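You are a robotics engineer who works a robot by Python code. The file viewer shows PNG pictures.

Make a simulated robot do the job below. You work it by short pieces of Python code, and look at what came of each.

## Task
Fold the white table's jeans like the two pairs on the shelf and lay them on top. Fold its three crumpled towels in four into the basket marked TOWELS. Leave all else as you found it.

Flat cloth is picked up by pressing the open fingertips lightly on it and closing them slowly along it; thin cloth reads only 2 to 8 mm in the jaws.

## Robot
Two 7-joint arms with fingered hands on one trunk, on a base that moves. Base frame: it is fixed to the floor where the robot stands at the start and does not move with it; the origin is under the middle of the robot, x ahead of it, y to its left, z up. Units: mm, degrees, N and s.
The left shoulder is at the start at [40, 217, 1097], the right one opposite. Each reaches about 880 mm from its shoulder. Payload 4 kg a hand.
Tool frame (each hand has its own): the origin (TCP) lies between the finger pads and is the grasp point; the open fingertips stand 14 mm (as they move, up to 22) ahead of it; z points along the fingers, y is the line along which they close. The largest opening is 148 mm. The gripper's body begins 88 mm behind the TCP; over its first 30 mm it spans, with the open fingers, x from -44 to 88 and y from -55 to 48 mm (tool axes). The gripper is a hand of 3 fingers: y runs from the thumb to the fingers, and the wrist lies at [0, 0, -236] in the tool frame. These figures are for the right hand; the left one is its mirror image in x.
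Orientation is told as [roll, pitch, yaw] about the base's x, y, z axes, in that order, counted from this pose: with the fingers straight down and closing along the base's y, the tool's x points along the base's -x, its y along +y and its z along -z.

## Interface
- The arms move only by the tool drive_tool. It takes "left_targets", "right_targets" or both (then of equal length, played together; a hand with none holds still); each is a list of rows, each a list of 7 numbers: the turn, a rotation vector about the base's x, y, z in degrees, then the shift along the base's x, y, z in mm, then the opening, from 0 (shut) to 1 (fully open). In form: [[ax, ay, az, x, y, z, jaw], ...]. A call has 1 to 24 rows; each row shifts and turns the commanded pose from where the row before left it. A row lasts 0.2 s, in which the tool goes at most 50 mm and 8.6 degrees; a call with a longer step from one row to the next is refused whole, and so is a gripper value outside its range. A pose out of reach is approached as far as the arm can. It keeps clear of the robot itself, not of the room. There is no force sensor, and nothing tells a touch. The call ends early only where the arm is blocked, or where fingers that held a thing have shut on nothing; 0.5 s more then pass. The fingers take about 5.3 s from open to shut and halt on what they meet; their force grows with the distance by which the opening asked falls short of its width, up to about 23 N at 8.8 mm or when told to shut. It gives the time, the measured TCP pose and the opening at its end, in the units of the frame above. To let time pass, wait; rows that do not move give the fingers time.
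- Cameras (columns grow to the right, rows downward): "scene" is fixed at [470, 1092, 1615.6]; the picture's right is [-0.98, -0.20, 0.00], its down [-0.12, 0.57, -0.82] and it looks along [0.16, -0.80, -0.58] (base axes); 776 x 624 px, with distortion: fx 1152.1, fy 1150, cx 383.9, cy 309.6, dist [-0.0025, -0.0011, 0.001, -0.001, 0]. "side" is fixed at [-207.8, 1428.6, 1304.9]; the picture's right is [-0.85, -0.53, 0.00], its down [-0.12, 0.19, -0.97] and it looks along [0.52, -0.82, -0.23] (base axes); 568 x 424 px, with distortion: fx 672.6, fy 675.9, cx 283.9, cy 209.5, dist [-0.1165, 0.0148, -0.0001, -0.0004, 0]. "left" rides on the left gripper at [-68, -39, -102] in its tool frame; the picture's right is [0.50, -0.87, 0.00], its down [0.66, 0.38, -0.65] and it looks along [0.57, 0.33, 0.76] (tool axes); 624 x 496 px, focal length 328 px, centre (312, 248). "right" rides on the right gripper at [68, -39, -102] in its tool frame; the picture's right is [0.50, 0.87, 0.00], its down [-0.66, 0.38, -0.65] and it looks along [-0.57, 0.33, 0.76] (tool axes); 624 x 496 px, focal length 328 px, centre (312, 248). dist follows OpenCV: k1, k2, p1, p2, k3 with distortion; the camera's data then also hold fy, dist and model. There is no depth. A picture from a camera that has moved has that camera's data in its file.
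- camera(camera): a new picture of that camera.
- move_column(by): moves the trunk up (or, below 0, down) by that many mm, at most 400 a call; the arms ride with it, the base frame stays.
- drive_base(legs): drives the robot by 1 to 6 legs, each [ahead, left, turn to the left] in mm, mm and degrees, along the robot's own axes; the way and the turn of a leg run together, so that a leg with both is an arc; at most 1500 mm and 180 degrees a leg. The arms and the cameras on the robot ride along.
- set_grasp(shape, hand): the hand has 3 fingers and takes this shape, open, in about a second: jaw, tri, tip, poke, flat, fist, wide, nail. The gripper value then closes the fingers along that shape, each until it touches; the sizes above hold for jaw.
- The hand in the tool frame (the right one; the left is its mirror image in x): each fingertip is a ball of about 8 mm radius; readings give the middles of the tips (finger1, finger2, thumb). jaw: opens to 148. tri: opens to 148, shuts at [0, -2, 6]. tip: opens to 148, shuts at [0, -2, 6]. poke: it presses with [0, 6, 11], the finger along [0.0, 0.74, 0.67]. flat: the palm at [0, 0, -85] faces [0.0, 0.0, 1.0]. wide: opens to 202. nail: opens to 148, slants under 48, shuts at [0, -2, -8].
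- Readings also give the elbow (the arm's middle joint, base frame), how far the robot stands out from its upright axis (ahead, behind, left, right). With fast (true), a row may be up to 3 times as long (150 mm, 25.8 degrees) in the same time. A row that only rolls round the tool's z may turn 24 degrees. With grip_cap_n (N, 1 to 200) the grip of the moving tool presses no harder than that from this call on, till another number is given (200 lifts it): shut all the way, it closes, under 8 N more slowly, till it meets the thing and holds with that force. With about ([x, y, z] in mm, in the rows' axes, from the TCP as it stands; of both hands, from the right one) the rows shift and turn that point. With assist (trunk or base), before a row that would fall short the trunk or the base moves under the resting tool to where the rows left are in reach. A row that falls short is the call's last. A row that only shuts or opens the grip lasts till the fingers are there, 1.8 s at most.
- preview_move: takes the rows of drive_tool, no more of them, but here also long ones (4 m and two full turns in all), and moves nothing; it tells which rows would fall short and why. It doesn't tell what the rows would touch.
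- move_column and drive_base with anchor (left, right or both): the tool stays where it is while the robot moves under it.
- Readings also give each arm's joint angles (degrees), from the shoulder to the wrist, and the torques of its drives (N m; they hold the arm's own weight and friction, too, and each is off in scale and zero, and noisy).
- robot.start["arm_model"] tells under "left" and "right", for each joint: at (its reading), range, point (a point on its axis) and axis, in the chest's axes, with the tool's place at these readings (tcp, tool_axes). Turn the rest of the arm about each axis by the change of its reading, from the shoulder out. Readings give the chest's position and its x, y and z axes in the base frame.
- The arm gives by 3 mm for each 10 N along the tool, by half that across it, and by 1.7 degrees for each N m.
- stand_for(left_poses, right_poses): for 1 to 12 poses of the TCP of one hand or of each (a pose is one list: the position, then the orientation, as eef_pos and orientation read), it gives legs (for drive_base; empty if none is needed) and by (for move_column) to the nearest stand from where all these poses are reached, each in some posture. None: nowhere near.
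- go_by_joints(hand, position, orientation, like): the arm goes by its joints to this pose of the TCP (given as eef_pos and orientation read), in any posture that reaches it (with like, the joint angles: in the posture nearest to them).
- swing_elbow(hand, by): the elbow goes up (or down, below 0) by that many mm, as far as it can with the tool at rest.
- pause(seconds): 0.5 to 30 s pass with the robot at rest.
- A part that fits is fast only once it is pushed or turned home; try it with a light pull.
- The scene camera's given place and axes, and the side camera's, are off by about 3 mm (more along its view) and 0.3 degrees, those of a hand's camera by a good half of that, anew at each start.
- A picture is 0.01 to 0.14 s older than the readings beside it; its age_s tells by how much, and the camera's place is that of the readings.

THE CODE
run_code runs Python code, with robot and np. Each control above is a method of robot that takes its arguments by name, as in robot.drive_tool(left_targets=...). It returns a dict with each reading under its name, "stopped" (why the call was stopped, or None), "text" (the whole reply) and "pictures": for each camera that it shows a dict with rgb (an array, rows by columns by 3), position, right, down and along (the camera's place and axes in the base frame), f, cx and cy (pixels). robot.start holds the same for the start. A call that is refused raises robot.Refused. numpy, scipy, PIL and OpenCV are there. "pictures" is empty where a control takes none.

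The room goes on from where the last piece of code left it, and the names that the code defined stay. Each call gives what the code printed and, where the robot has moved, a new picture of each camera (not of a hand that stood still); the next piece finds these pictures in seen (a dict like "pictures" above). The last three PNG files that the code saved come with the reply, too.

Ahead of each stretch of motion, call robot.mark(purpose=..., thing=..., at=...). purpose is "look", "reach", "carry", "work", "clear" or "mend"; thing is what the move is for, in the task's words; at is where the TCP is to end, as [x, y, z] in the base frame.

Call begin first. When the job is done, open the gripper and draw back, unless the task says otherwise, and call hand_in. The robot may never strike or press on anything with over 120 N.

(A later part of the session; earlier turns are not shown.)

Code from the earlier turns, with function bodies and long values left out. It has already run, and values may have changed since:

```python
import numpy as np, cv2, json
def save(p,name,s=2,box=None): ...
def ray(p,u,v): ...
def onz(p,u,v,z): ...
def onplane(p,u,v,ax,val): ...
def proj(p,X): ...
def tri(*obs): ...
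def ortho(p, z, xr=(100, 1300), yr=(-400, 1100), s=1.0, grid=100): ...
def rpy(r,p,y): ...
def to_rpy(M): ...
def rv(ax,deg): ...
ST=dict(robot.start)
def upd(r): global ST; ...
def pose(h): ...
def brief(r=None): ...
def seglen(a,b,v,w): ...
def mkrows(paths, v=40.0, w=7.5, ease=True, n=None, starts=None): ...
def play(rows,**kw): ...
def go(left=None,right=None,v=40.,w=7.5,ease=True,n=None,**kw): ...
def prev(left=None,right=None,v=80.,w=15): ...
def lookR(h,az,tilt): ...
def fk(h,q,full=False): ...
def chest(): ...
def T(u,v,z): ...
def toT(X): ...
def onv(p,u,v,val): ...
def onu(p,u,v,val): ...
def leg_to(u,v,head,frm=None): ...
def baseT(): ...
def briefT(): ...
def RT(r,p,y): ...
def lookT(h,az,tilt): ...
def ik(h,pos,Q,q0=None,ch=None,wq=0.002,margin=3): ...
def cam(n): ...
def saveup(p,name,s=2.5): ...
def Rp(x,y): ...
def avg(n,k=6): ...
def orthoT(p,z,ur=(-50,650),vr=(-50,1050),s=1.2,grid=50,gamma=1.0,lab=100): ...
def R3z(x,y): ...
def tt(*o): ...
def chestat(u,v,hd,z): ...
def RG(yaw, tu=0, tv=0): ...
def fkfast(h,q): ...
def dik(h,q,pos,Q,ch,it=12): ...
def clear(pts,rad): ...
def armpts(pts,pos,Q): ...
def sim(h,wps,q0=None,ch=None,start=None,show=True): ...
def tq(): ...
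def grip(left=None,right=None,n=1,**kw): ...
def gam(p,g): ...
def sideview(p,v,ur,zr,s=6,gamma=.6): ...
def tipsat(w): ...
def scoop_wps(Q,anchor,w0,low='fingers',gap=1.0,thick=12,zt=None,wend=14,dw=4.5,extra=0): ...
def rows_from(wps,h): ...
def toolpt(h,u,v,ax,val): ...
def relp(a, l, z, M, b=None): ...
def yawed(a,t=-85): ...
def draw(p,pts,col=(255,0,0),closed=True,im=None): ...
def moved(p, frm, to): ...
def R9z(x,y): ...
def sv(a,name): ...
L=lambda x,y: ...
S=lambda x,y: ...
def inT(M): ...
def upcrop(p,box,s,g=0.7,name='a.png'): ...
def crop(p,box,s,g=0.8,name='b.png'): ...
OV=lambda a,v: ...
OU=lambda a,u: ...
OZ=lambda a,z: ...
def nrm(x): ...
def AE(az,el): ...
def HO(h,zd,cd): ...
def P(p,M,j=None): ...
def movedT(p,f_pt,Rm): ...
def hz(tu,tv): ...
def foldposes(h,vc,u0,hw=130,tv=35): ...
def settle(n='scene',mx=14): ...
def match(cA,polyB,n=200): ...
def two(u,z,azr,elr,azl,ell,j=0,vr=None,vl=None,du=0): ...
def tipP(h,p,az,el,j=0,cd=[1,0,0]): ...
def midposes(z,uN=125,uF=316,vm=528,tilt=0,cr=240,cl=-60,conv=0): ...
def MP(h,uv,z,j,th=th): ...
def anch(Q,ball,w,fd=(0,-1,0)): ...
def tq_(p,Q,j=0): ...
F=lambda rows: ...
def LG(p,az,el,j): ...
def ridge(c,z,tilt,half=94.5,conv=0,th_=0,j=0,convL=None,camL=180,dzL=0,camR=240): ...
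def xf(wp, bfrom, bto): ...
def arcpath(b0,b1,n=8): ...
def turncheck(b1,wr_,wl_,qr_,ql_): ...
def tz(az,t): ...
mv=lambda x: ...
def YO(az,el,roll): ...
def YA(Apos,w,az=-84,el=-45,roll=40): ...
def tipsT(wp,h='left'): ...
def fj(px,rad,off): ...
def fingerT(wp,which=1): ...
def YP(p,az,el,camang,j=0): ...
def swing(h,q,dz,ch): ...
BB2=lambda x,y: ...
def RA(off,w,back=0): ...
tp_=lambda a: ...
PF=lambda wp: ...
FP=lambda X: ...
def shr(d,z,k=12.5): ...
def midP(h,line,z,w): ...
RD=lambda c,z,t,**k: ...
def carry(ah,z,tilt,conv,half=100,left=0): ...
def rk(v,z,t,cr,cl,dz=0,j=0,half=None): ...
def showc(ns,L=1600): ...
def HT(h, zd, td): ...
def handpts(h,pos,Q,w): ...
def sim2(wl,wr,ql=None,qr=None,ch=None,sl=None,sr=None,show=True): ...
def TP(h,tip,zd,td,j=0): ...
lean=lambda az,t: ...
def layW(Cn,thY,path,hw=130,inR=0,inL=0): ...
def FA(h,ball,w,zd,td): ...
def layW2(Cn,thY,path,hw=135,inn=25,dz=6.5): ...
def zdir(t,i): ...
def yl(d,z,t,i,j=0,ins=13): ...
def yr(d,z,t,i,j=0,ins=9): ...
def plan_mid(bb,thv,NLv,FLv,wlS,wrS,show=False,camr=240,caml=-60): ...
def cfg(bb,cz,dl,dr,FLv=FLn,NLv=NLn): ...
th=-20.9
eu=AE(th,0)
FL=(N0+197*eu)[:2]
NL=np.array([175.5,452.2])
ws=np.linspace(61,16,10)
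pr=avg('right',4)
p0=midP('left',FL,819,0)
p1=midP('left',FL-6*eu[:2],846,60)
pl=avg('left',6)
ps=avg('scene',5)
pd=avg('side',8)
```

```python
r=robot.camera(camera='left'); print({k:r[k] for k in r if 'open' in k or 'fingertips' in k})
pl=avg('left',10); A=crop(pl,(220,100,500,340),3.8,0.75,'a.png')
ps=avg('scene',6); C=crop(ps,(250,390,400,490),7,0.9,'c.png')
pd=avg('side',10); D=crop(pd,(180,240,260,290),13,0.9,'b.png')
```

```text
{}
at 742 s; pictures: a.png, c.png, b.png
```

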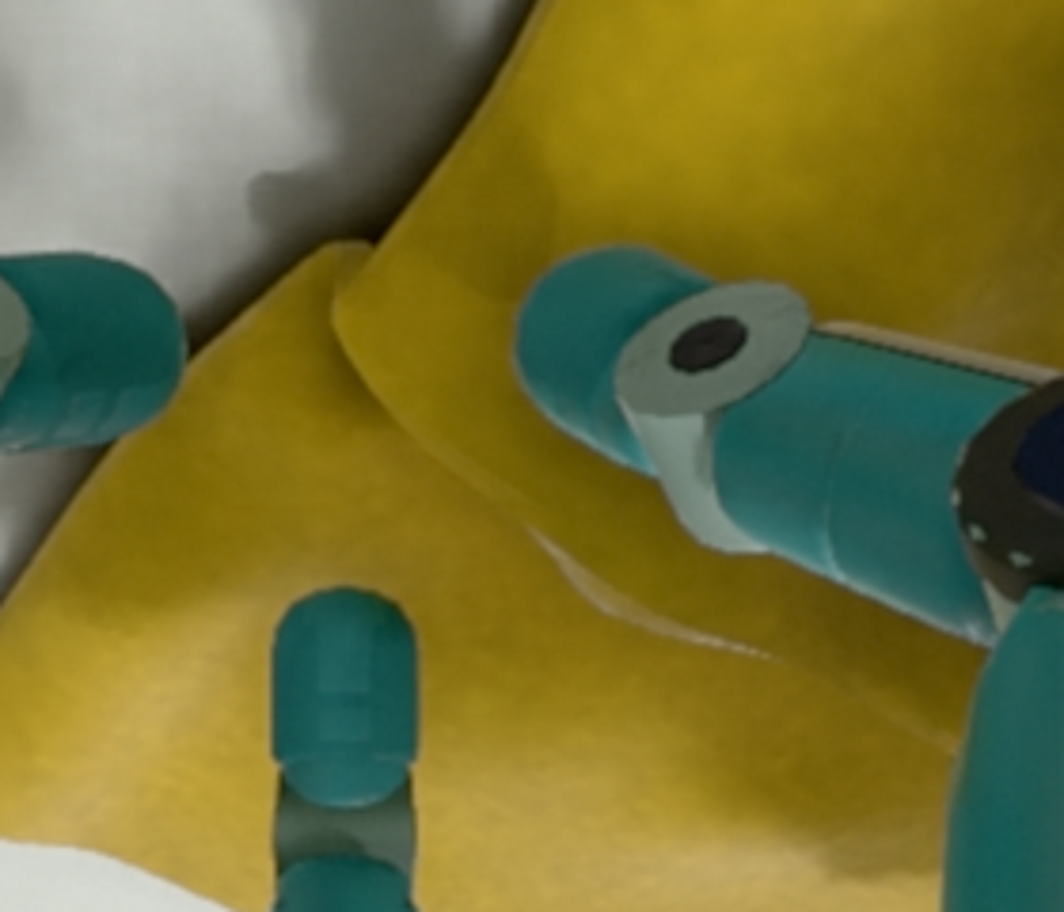

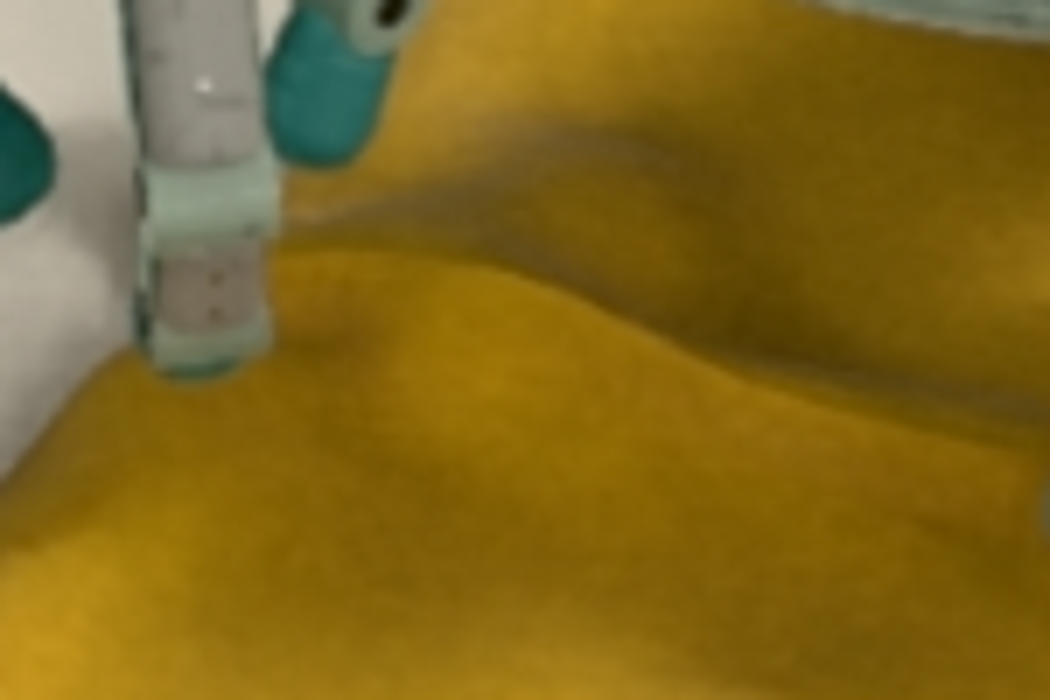

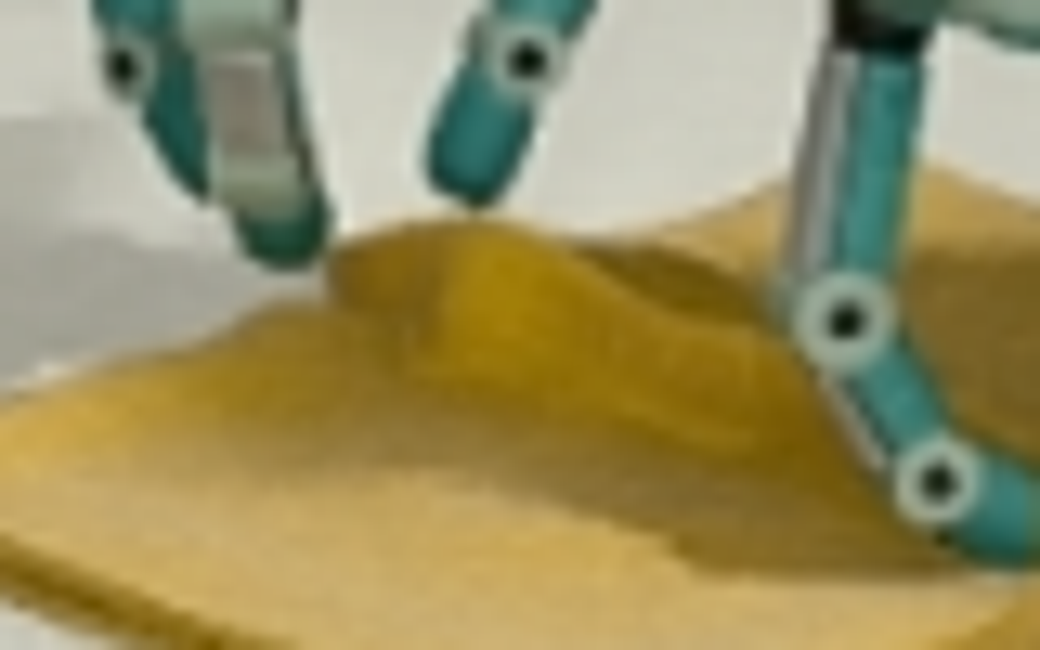

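```python
print('end',tt(A(336,300),D(328,262)))
Bf=D
for c in [(380,400),(450,470),(535,535),(620,610),(770,657)]:
    print(c,match(A(*c),[(328,262),(380,232),(470,215),(570,250),(680,320),(790,345)]))
Bf=C
for c in [(450,470),(535,535),(620,610),(770,657)]:
    print(c,match(A(*c),[(200,270),(280,255),(400,248),(520,275),(740,378),(1000,445)]))
print('under',tt(A(345,241),D(320,300)), OZ(A(345,241),812), OZ(A(345,241),820))
sv(orthoT(ps,808,(100,440),(240,620),2.6,25,lab=50),'c.png')
```

```text
end (array([342.4, 383.5, 821.2]), [0.4, 0.4])
(380, 400) (array([336.2, 393.5, 825.5]), [0.1, 0.1])
(450, 470) (array([327.3, 397.7, 831.6]), [0.0, 0.0])
(535, 535) (array([316.4, 401.9, 836.1]), [0.1, 0.1])
(620, 610) (array([305.1, 408.1, 840.5]), [0.0, 0.0])
(770, 657) (array([283.6, 414.3, 838.8]), [0.0, 0.0])
(450, 470) (array([327.8, 395.8, 834.2]), [0.0, 0.0])
(535, 535) (array([317.4, 399.8, 838.9]), [0.0, 0.0])
(620, 610) (array([306.4, 405.2, 843.8]), [0.1, 0.1])
(770, 657) (array([285.7, 411.2, 842.1]), [0.0, 0.0])
under (array([343.5, 381.1, 812.9]), [1.3, 1.3]) [342. 381. 812.] [343. 377. 820.]
at 742 s; pictures: c.png
```

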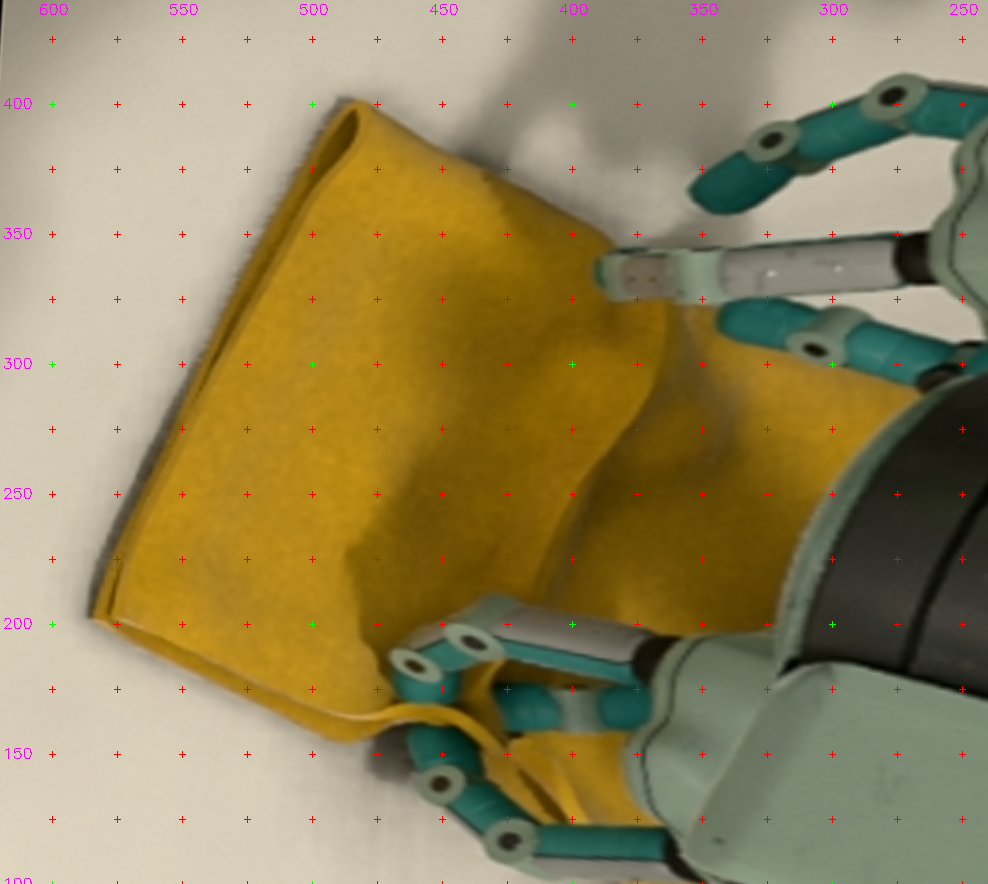

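```python
FL=np.array([319,398.0])
go(left=[midP('left',FL,840,52),midP('left',FL,818,52)],v=7,w=5); print(ST['left_opening'],ST['left_fingertips'])
ws=np.linspace(47,12,8)
upd(robot.drive_tool(left_targets=F(rows_from([midP('left',FL,818,w) for w in ws],'left'))))
grip(left=0.0,n=1)
briefT(); print(ST['left_fingertips'],ST['right_fingertips'])
pl=avg('left',4); B=crop(pl,(170,90,460,340),3.5,0.7,'b.png')
pd=avg('side',8); D=crop(pd,(150,230,320,315),6,0.8,'c.png')
```

```text
52.8 [[-30.2, 16.5, 5.3], [28.5, 15.3, 5.0], [0.3, -33.2, 5.4]]
left T [326.9 394.8 818.6] rpyT [  0.3  -0.3 -50.5] open 24.3 elbowT [ 241.2  653.4 1134. ] q [103.3, 32.6, -120.1, 73.0, -97.2, 85.3, -86.3]
right T [167.5 455.8 817.1] rpyT [0.4 0.3 9.1] open 27.5 elbowT [ -69.7  304.4 1064. ] q [88.3, -18.0, -91.5, 65.3, -125.0, 107.3, 85.9]
baseT [-285.9  617.7  -43.9] chest z 1073.5 t 746.1 stopped None
[[-9.7, 3.4, 1.1], [9.3, 7.7, 2.0], [-0.3, -14.5, 2.7]] [[9.1, 6.8, 1.1], [-10.8, 8.1, 1.9], [-0.3, -13.5, 1.7]]
at 746 s; pictures: scene, left, side, b.png, c.png
```

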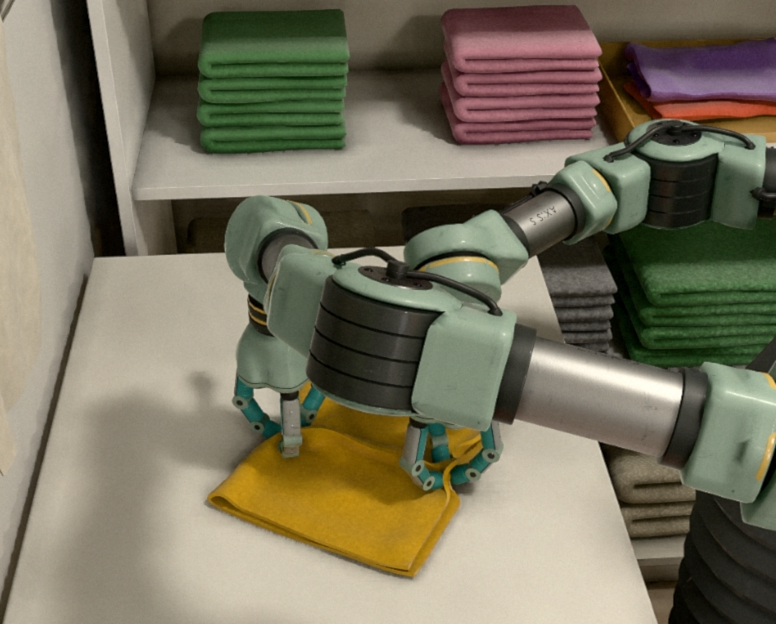

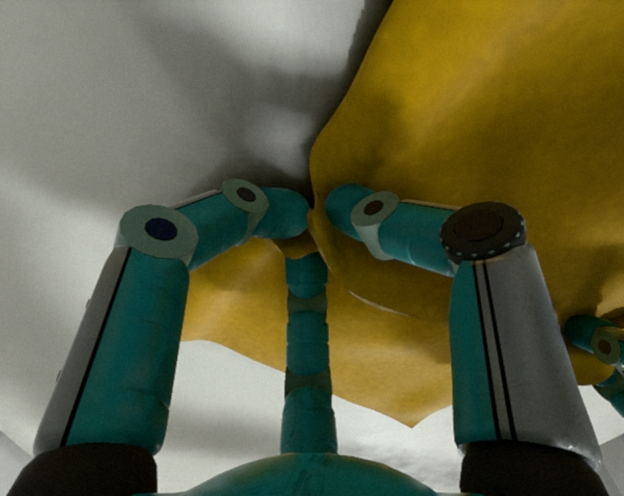

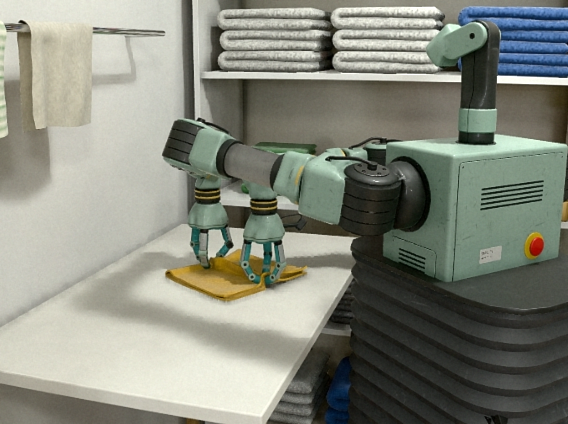

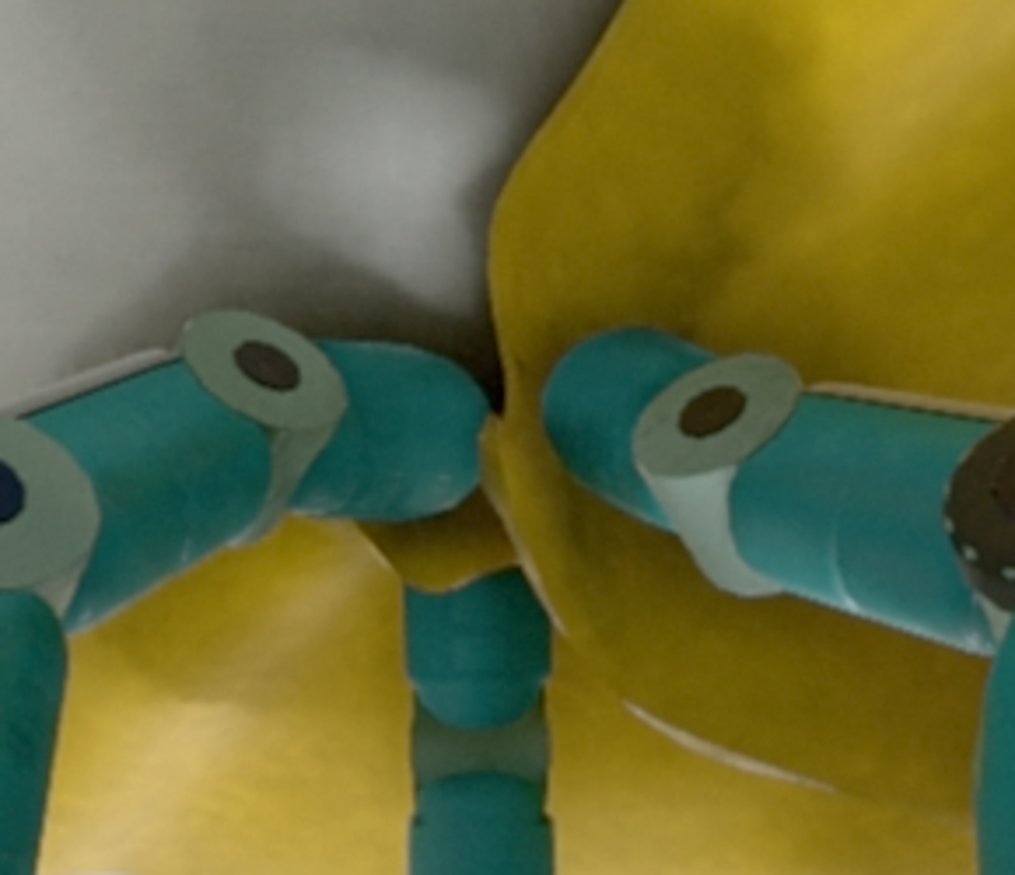

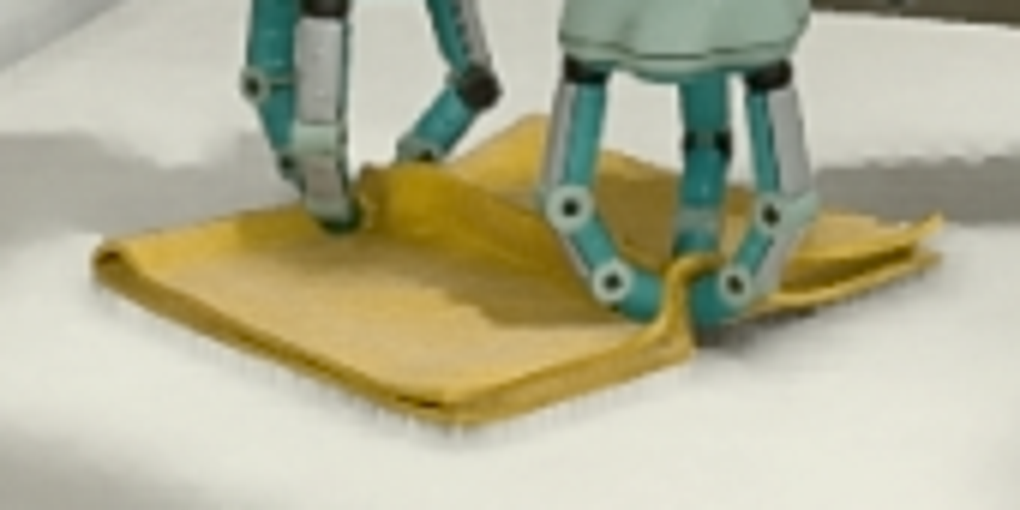

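```python
tl=toT(pose('left')[0]); tr=toT(pose('right')[0])
cmid=((tl+tr)/2)[:2]; hf=float(np.linalg.norm((tl-tr)[:2])/2); print(cmid,hf, np.degrees(np.arctan2((tl-tr)[1],(tl-tr)[0])))
H=hf-1.0
W=[RD(cmid,850,0,half=hf,th_=th), RD(cmid+[-4,-1],880,1,half=hf-0.5,th_=th,conv=1), RD(cmid+[-10,-3],935,3,half=H,th_=th,conv=3), RD(cmid+[-28,-8],1000,10,half=H,th_=th+2,conv=6)]
ql,qr,w=sim2([x[1] for x in W],[x[0] for x in W]); print(w)
if w[0]<3 and w[2]>0:
    robot.mark(purpose='work',thing='lift the yellow towel by its middle, folding it in four',at=list(W[-1][0][0]))
    go(left=[x[1] for x in W[:2]],right=[x[0] for x in W[:2]],v=14,w=4); print(ST['left_opening'],ST['right_opening'],ST['left_fingertips'],ST['right_fingertips'])
    ok=all(18<ST[h+'_opening']<32 for h in ('left','right')) and not ST['stopped']
    if ok:
        go(left=[x[1] for x in W[2:]],right=[x[0] for x in W[2:]],v=16,w=4)
    briefT(); print(ST['left_fingertips'],ST['right_fingertips'])
    pd=avg('side',5); D=crop(pd,(150,150,320,315),6,0.8,'c.png')
```

```text
[247.2 425.3] 85.34966315106345 -20.94693906806252
 L [327. 395. 850.] [ 106   32 -120   71  -96   89  -90] 0.0  R [167. 456. 850.] [  92  -18  -90   64 -123  110   84] 0.0 (111, 'table') gap 13
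 L [322. 394. 880.] [ 109   32 -120   70  -94   92  -93] 0.0  R [164. 455. 880.] [  95  -18  -89   66 -123  112   84] 0.0 (141, 'table') gap 15
 L [316. 392. 935.] [ 114   31 -120   67  -91   99  -98] 0.0  R [158. 452. 935.] [ 102  -18  -88   67 -121  116   83] 0.0 (183, 'table') gap 20
 L [ 299.  390. 1000.] [ 118   33 -117   66  -87  105 -101] 0.0  R [ 139.  445. 1000.] [ 113  -17  -88   70 -120  122   79] 0.0 (205, 'wall') gap 30
[  0.  111.   13.1]
21.8 24.3 [[-9.4, 3.0, 1.5], [10.4, 6.9, 1.6], [-0.4, -15.4, 4.3]] [[9.2, 6.3, 2.8], [-10.6, 7.8, 2.7], [0.2, -14.6, 2.8]]
left T [299.  390.3 999.9] rpyT [-11.4   0.4 -49.8] open 21.4 elbowT [ 220.2  678.9 1221. ] q [119.8, 33.4, -118.0, 67.8, -85.6, 103.8, -100.2]
right T [139.8 444.3 999.9] rpyT [-11.5   0.2  11.8] open 22.4 elbowT [ -90.9  317.6 1209. ] q [113.1, -17.1, -87.6, 71.0, -120.3, 122.9, 79.3]
baseT [-285.9  617.7  -43.9] chest z 1073.5 t 750.3 stopped None
[[-9.4, 3.0, 1.5], [10.4, 6.9, 1.6], [0.3, -16.0, 4.8]] [[9.2, 6.3, 2.8], [-10.6, 7.8, 2.7], [-0.1, -13.8, 2.9]]
at 751 s; pictures: scene, right, left, side, c.png
```

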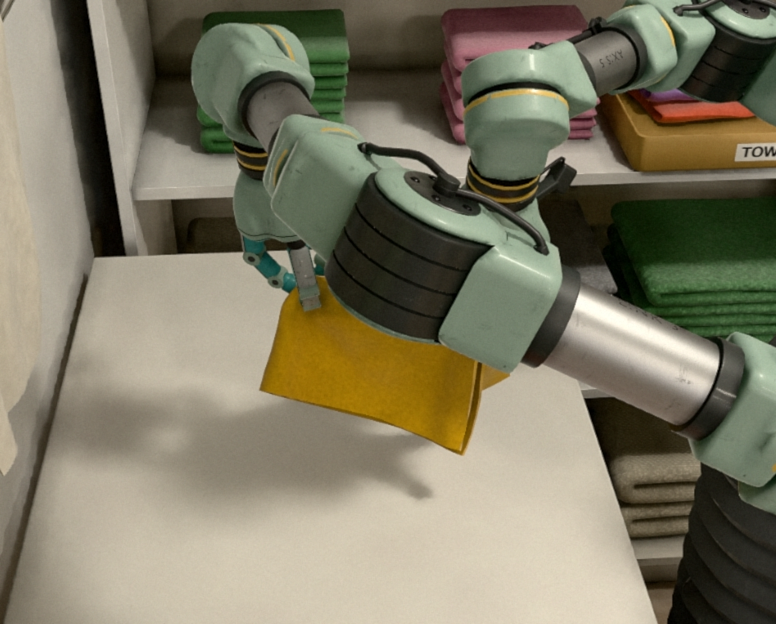

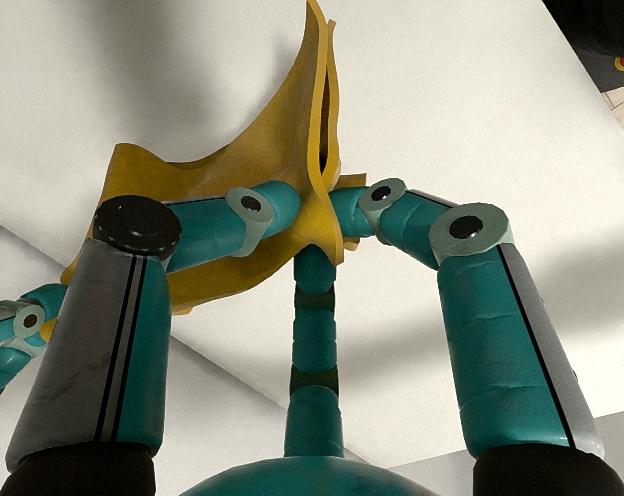

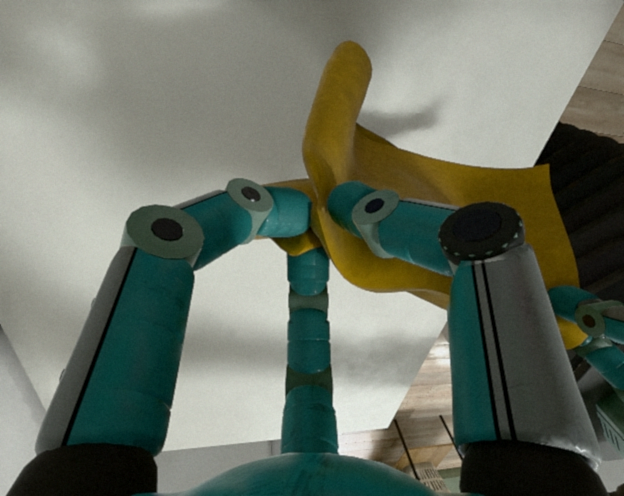

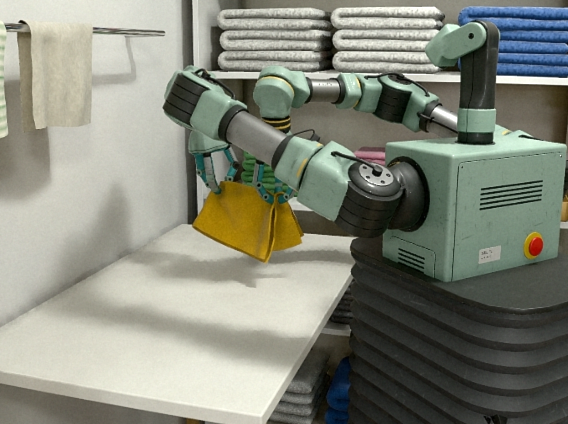

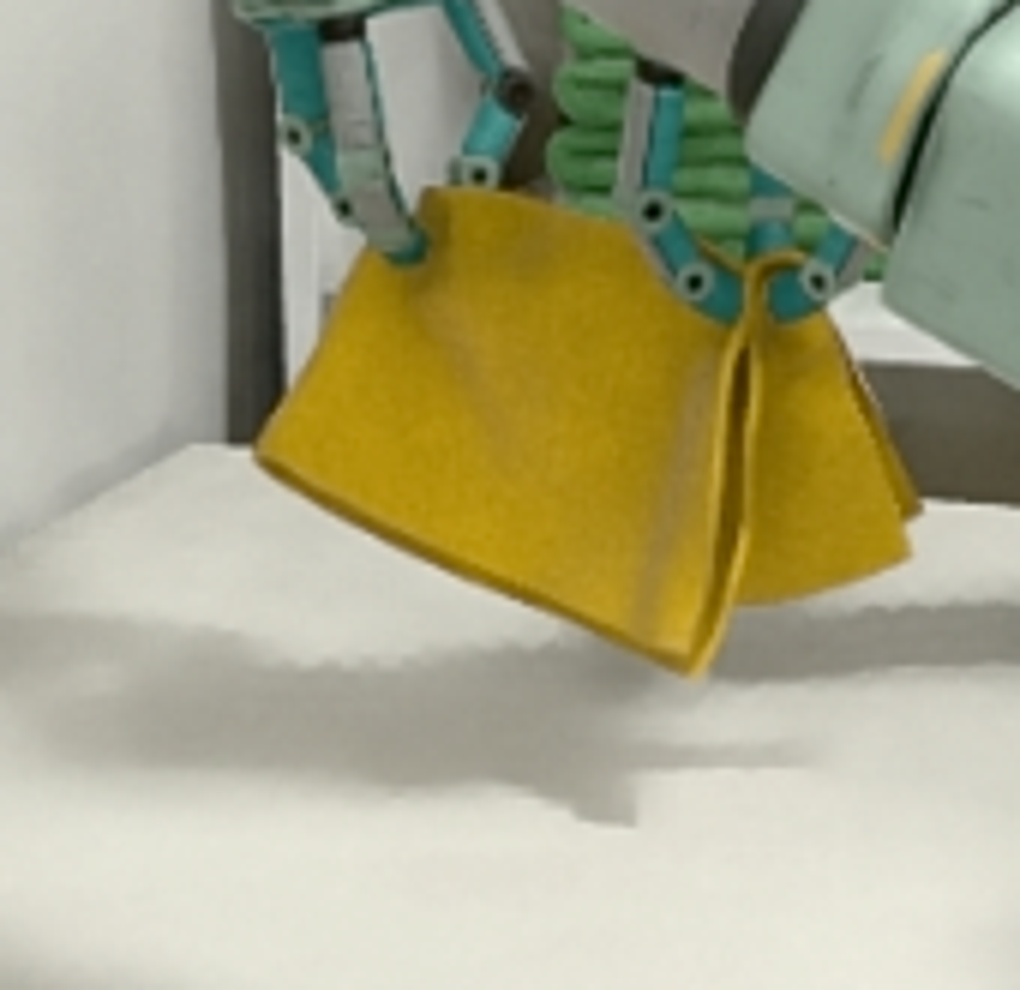

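```python
ps=seen['scene']; pr=seen['right']; pl=seen['left']
tl=tp_(pose('left')); tr=tp_(pose('right')); print(tl,tr)
def rel_(X,t): 
    d=X-t; e=AE(th+2,0); f=AE(th+92,0); return np.round([d@e,d@f,d[2],np.linalg.norm(d)],0)
for nm,t,obs in [('front far',tl,[(ps,261,390),D(255,455)]),('front near',tr,[(ps,463,455),D(692,677)]),('back near top',tr,[(pr,310,0),(pl,550,165),D(922,510)]),('back near bottom',tr,[(pr,333,22),D(912,552)]),('back far',tl,[(pr,125,144),(pl,348,42)])]:
    X,e=tt(*obs); print(nm,X,e,rel_(X,t))
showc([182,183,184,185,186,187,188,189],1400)
```

```text
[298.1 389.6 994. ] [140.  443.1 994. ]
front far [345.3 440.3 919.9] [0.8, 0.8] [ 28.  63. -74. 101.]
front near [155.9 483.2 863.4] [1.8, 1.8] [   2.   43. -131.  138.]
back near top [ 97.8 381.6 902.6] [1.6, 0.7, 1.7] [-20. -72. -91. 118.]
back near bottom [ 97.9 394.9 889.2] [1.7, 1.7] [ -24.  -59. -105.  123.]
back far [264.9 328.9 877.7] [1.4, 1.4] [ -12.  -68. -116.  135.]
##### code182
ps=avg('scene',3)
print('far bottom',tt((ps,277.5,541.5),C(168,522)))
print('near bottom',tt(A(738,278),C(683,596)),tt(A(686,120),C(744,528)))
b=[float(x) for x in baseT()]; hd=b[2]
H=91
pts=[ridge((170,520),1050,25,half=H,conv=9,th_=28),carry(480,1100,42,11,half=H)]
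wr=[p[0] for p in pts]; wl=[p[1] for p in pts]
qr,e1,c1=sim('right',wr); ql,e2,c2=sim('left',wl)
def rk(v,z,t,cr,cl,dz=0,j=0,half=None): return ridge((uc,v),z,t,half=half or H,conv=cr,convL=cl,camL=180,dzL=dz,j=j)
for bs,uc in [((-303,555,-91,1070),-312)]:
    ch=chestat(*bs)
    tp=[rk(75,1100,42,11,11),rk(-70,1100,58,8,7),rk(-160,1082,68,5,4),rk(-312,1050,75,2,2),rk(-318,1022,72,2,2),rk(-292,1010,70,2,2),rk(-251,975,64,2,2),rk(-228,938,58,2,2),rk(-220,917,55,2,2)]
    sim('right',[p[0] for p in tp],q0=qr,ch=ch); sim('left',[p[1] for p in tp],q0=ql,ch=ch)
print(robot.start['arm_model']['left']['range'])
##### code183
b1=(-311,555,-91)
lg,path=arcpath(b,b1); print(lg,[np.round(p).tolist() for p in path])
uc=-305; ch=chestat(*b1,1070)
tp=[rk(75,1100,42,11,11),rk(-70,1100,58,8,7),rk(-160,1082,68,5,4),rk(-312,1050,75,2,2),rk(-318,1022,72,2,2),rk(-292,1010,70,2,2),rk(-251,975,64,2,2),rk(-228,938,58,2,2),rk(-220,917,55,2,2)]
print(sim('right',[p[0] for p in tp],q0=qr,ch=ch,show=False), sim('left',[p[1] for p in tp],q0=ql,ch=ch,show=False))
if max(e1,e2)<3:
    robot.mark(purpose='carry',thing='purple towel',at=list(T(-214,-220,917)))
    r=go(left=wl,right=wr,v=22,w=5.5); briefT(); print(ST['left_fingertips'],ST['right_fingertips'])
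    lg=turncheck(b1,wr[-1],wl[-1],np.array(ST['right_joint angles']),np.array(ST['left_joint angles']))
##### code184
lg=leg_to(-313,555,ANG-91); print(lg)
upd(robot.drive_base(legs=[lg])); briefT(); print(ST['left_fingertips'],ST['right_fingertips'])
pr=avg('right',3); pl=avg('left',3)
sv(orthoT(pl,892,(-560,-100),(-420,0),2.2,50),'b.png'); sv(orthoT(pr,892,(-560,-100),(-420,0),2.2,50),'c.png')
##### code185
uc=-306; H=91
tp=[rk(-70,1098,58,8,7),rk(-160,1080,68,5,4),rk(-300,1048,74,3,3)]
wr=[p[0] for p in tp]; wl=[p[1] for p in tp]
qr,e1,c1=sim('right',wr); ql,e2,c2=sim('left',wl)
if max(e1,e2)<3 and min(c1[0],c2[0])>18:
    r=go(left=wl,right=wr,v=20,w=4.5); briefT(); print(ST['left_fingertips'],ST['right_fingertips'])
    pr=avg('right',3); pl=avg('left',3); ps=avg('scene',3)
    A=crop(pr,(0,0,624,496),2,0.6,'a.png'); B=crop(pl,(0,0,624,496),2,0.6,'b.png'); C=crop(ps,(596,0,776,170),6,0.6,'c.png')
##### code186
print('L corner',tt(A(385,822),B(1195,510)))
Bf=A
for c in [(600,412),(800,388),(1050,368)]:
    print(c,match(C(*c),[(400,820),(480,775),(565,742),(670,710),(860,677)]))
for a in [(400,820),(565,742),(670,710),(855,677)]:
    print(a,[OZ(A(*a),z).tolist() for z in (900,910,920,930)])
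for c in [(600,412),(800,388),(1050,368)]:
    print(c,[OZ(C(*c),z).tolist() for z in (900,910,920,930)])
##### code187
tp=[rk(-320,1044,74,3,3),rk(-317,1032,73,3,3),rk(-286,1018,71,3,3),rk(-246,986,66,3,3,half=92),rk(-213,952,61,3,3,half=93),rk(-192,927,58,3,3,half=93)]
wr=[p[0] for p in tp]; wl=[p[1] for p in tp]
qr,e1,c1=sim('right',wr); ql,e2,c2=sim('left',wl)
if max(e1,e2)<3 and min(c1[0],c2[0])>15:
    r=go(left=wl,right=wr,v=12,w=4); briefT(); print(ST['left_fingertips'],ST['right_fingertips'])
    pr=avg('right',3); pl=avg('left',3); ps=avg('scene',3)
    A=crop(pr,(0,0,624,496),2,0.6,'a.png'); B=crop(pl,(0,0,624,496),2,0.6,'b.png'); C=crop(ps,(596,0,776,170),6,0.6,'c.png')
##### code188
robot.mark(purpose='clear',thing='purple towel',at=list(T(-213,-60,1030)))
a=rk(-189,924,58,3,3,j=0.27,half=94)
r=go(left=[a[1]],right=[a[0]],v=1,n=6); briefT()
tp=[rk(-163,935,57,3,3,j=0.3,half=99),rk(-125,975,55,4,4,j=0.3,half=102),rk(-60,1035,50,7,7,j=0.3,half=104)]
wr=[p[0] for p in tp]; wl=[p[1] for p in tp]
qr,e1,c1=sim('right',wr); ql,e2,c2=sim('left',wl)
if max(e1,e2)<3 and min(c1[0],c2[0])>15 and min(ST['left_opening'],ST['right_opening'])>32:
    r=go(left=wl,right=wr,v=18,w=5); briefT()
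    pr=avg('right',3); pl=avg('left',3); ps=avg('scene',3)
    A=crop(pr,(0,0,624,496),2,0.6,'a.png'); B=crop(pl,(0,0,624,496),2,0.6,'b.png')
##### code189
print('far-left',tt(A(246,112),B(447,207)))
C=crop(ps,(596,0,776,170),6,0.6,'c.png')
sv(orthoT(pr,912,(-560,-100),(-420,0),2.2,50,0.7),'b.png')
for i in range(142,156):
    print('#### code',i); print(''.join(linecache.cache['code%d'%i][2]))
at 751 s; pictures: none, as the robot has not moved
```

```python
pl=avg('left',14); pr=avg('right',10); ps=avg('scene',8)
A=crop(pl,(220,20,480,320),4,0.6,'a.png'); B=crop(pr,(0,120,220,380),4.4,0.6,'b.png'); C=crop(ps,(230,230,400,430),5.5,0.75,'c.png')
```

```text
at 751 s; pictures: a.png, b.png, c.png
```

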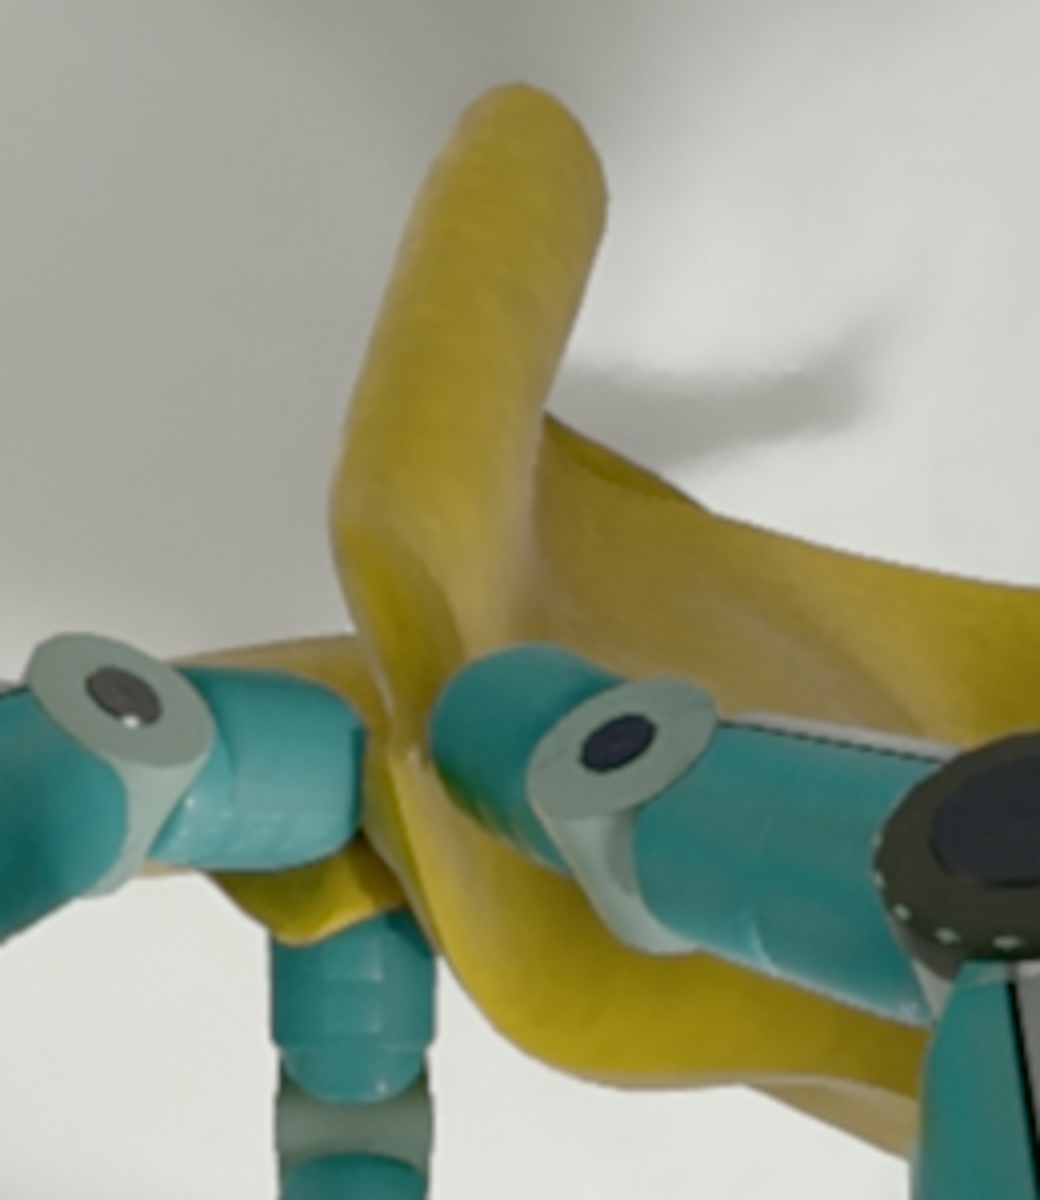

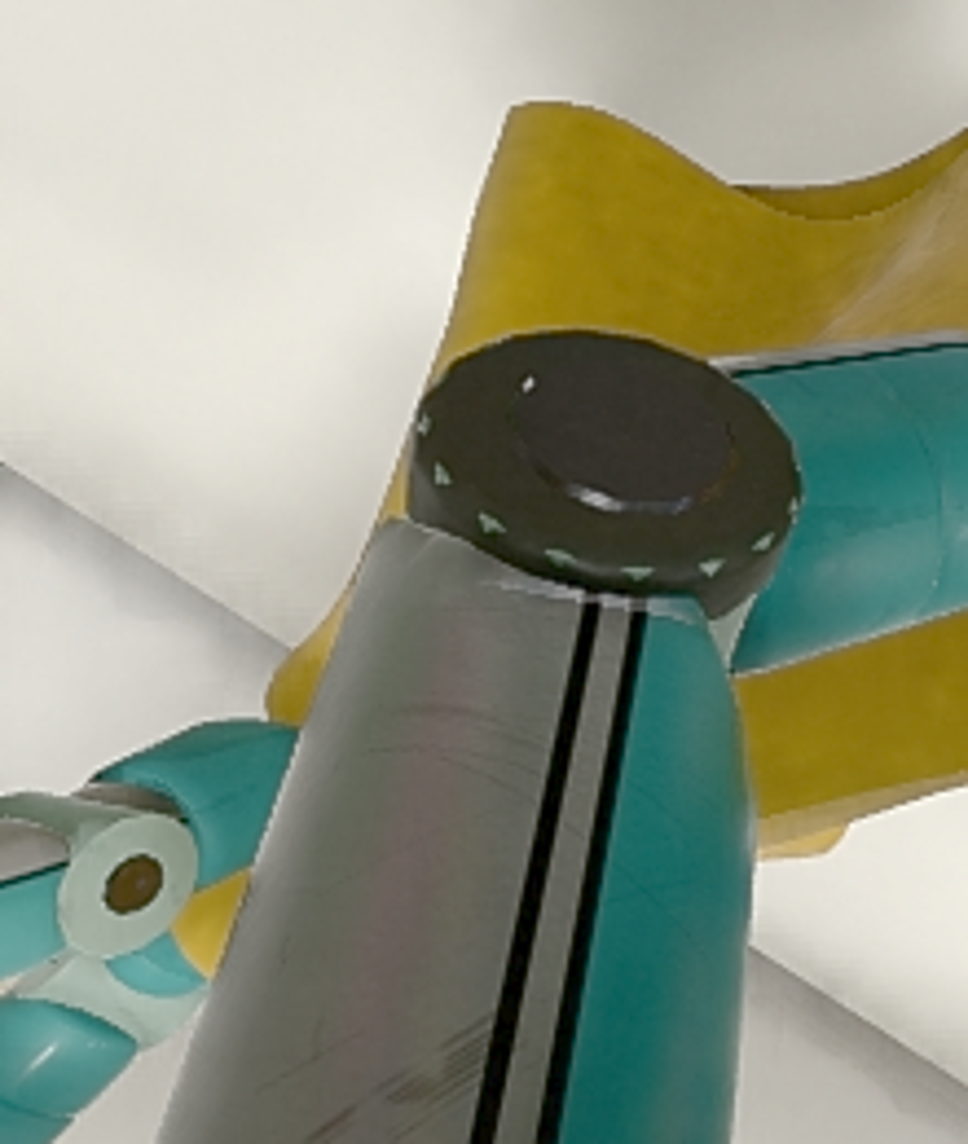

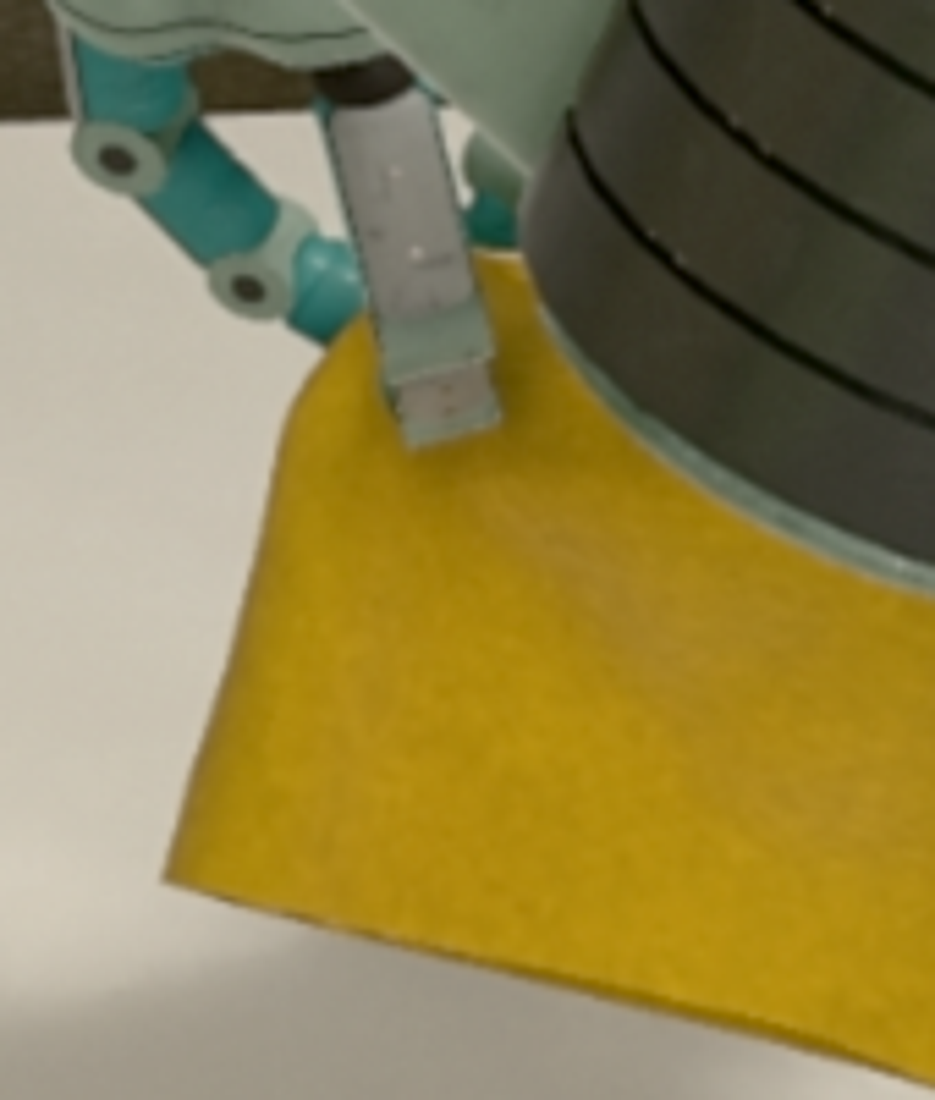

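```python
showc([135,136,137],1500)
b=[float(x) for x in baseT()]; hd=b[2]
fw=AE(hd,0); lf=AE(hd+90,0); B3=np.array([b[0],b[1],0.])
def dia(ah,left,zr,inc,tiltR=25,tiltL=10,convR=0,incL=None,camL=-60,L=None,j=0,out=0,along=0,lat=0):
    # right tip at (ah,left,zr); ridge runs to the robot's left, sloping down by inc
    L=2*H if L is None else L; incL=inc if incL is None else incL
    R0=B3+ah*fw+left*lf+[0,0,zr]; er=np.cos(np.radians(inc))*lf-np.sin(np.radians(inc))*np.array([0,0,1.]); nr=np.sin(np.radians(inc))*lf+np.cos(np.radians(inc))*np.array([0,0,1.])
    def ori(h,a,t,cam):
        e=np.cos(np.radians(a))*lf-np.sin(np.radians(a))*np.array([0,0,1.]); n=np.sin(np.radians(a))*lf+np.cos(np.radians(a))*np.array([0,0,1.])
        zd=-n*np.cos(np.radians(t))+fw*np.sin(np.radians(t)); s=np.cross(e,zd)   # s: toward the robot side
        return HO(h,zd,np.cos(np.radians(cam))*e+np.sin(np.radians(cam))*s)
    QR=ori('right',convR,tiltR,240); QL=ori('left',incL,tiltL,camL)
    Lp=R0+(L+along)*er+out*nr+lat*fw
    return (T(*R0)-6*QR[:,2],QR,0),(T(*Lp)-6*QL[:,2],QL,j)
x=dia(560,-H,1100,0,25,25); y=carry(560,1105,25,0,half=H); print(np.abs(x[0][1]-y[0][1]).max(),np.abs(x[1][1]-y[1][1]).max())
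W=[RD((175,345),1050,18,half=H,conv=8,th_=12),dia(555,-40,1100,15,25,20,convR=0,incL=22),dia(555,-55,1115,38,25,14,convR=12,incL=42),dia(555,-55,1115,56,25,10,convR=22,incL=56)]
print([round(np.linalg.norm(tp_(a)-tp_(b_))) for a,b_ in W])
ql,qr,w=sim2([x[1] for x in W],[x[0] for x in W]); print(w)
```

```text
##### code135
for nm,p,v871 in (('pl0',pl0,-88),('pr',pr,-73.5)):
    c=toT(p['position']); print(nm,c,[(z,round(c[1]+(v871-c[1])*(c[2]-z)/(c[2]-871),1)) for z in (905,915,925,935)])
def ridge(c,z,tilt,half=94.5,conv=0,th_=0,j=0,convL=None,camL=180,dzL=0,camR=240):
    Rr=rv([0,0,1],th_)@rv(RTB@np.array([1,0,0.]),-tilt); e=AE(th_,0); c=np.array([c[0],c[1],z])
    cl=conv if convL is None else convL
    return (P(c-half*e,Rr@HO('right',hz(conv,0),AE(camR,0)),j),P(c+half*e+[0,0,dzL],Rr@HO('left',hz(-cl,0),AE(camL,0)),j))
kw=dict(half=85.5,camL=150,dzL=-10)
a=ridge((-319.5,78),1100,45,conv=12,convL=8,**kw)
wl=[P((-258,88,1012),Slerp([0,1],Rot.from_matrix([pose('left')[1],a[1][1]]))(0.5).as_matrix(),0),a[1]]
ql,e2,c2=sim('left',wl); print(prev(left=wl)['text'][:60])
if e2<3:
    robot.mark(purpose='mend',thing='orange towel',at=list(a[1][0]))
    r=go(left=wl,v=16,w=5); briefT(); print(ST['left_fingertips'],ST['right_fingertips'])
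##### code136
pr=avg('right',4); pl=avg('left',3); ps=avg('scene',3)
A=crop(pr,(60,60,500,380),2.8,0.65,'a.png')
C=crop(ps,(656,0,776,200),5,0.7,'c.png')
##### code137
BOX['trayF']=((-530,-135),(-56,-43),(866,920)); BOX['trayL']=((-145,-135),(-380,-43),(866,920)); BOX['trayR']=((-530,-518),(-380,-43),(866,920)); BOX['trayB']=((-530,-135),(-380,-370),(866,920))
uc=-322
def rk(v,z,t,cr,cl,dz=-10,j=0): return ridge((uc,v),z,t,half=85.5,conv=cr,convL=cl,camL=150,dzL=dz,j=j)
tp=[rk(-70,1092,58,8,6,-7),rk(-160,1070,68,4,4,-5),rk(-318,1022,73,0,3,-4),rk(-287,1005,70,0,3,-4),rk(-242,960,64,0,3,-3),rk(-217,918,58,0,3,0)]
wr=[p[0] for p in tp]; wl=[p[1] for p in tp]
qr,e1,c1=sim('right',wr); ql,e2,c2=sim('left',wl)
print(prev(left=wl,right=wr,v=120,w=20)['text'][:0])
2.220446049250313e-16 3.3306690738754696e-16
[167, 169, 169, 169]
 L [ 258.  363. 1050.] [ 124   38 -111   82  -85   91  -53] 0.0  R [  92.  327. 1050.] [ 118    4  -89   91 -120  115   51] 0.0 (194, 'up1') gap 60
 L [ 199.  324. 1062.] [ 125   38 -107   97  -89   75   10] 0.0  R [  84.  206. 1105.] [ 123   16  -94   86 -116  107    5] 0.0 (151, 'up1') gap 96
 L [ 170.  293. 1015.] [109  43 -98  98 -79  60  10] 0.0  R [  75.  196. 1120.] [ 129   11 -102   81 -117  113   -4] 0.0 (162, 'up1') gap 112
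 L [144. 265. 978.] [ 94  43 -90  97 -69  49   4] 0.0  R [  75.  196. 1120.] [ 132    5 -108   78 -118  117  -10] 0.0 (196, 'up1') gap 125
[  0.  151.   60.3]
at 751 s; pictures: none, as the robot has not moved
```

```python
AH,LF,ZR=575,-25,1115
W=[RD((190,360),1045,16,half=H,conv=7,th_=10),dia(AH-5,LF+15,1095,15,23,18,convR=0,incL=22),dia(AH,LF,ZR,38,22,12,convR=14,incL=42),dia(AH,LF,ZR,55,20,8,convR=26,incL=55)]
ql,qr,w=sim2([x[1] for x in W],[x[0] for x in W]); print(w)
if w[0]<3 and w[1]>25 and w[2]>20:
    robot.mark(purpose='mend',thing='tuck at the far end of the yellow towel',at=list(W[-1][1][0]))
    go(left=[x[1] for x in W],right=[x[0] for x in W],v=20,w=5.5); briefT(); print(ST['left_fingertips'],ST['right_fingertips'])
```

```text
L [ 273.  375. 1045.] [ 124   38 -113   79  -85   94  -59] 0.0  R [ 107.  345. 1045.] [ 118    0  -89   86 -119  116   51] 0.0 (211, 'up1') gap 57
 L [ 231.  335. 1057.] [ 124   40 -108   92  -87   78    0] 0.0  R [ 116.  217. 1101.] [ 122   10  -95   77 -115  107    2] 0.0 (171, 'up1') gap 93
 L [ 205.  300. 1015.] [108  43 -98  90 -74  66  -3] 0.0  R [ 110.  204. 1120.] [ 128    2 -105   67 -115  116  -13] 0.0 (187, 'up1') gap 111
 L [181. 275. 980.] [ 95  43 -91  88 -64  58  -9] 0.0  R [ 111.  204. 1120.] [ 130   -7 -114   58 -116  123  -24] 0.0 (204, 'table') gap 121
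[  0.  171.   57.3]
left T [181.6 275.2 980.2] rpyT [-40.3  41.9   4.4] open 19.2 elbowT [ 256.6  716.6 1101. ] q [95.3, 43.8, -90.5, 89.8, -64.8, 57.2, -7.8]
right T [ 111.   204.8 1118.7] rpyT [-3.4 32.1 80. ] open 20.5 elbowT [-162.7  290.6 1300. ] q [130.8, -6.2, -114.3, 60.4, -114.5, 121.7, -22.0]
baseT [-285.9  617.7  -43.9] chest z 1073.6 t 756.4 stopped None
[[-11.8, -0.9, 2.5], [2.8, 8.3, 1.2], [0.3, -16.0, 4.8]] [[3.6, 6.7, 0.9], [-15.0, 2.7, 3.7], [0.6, -11.7, 3.0]]
at 757 s; pictures: scene, right, left, side
```

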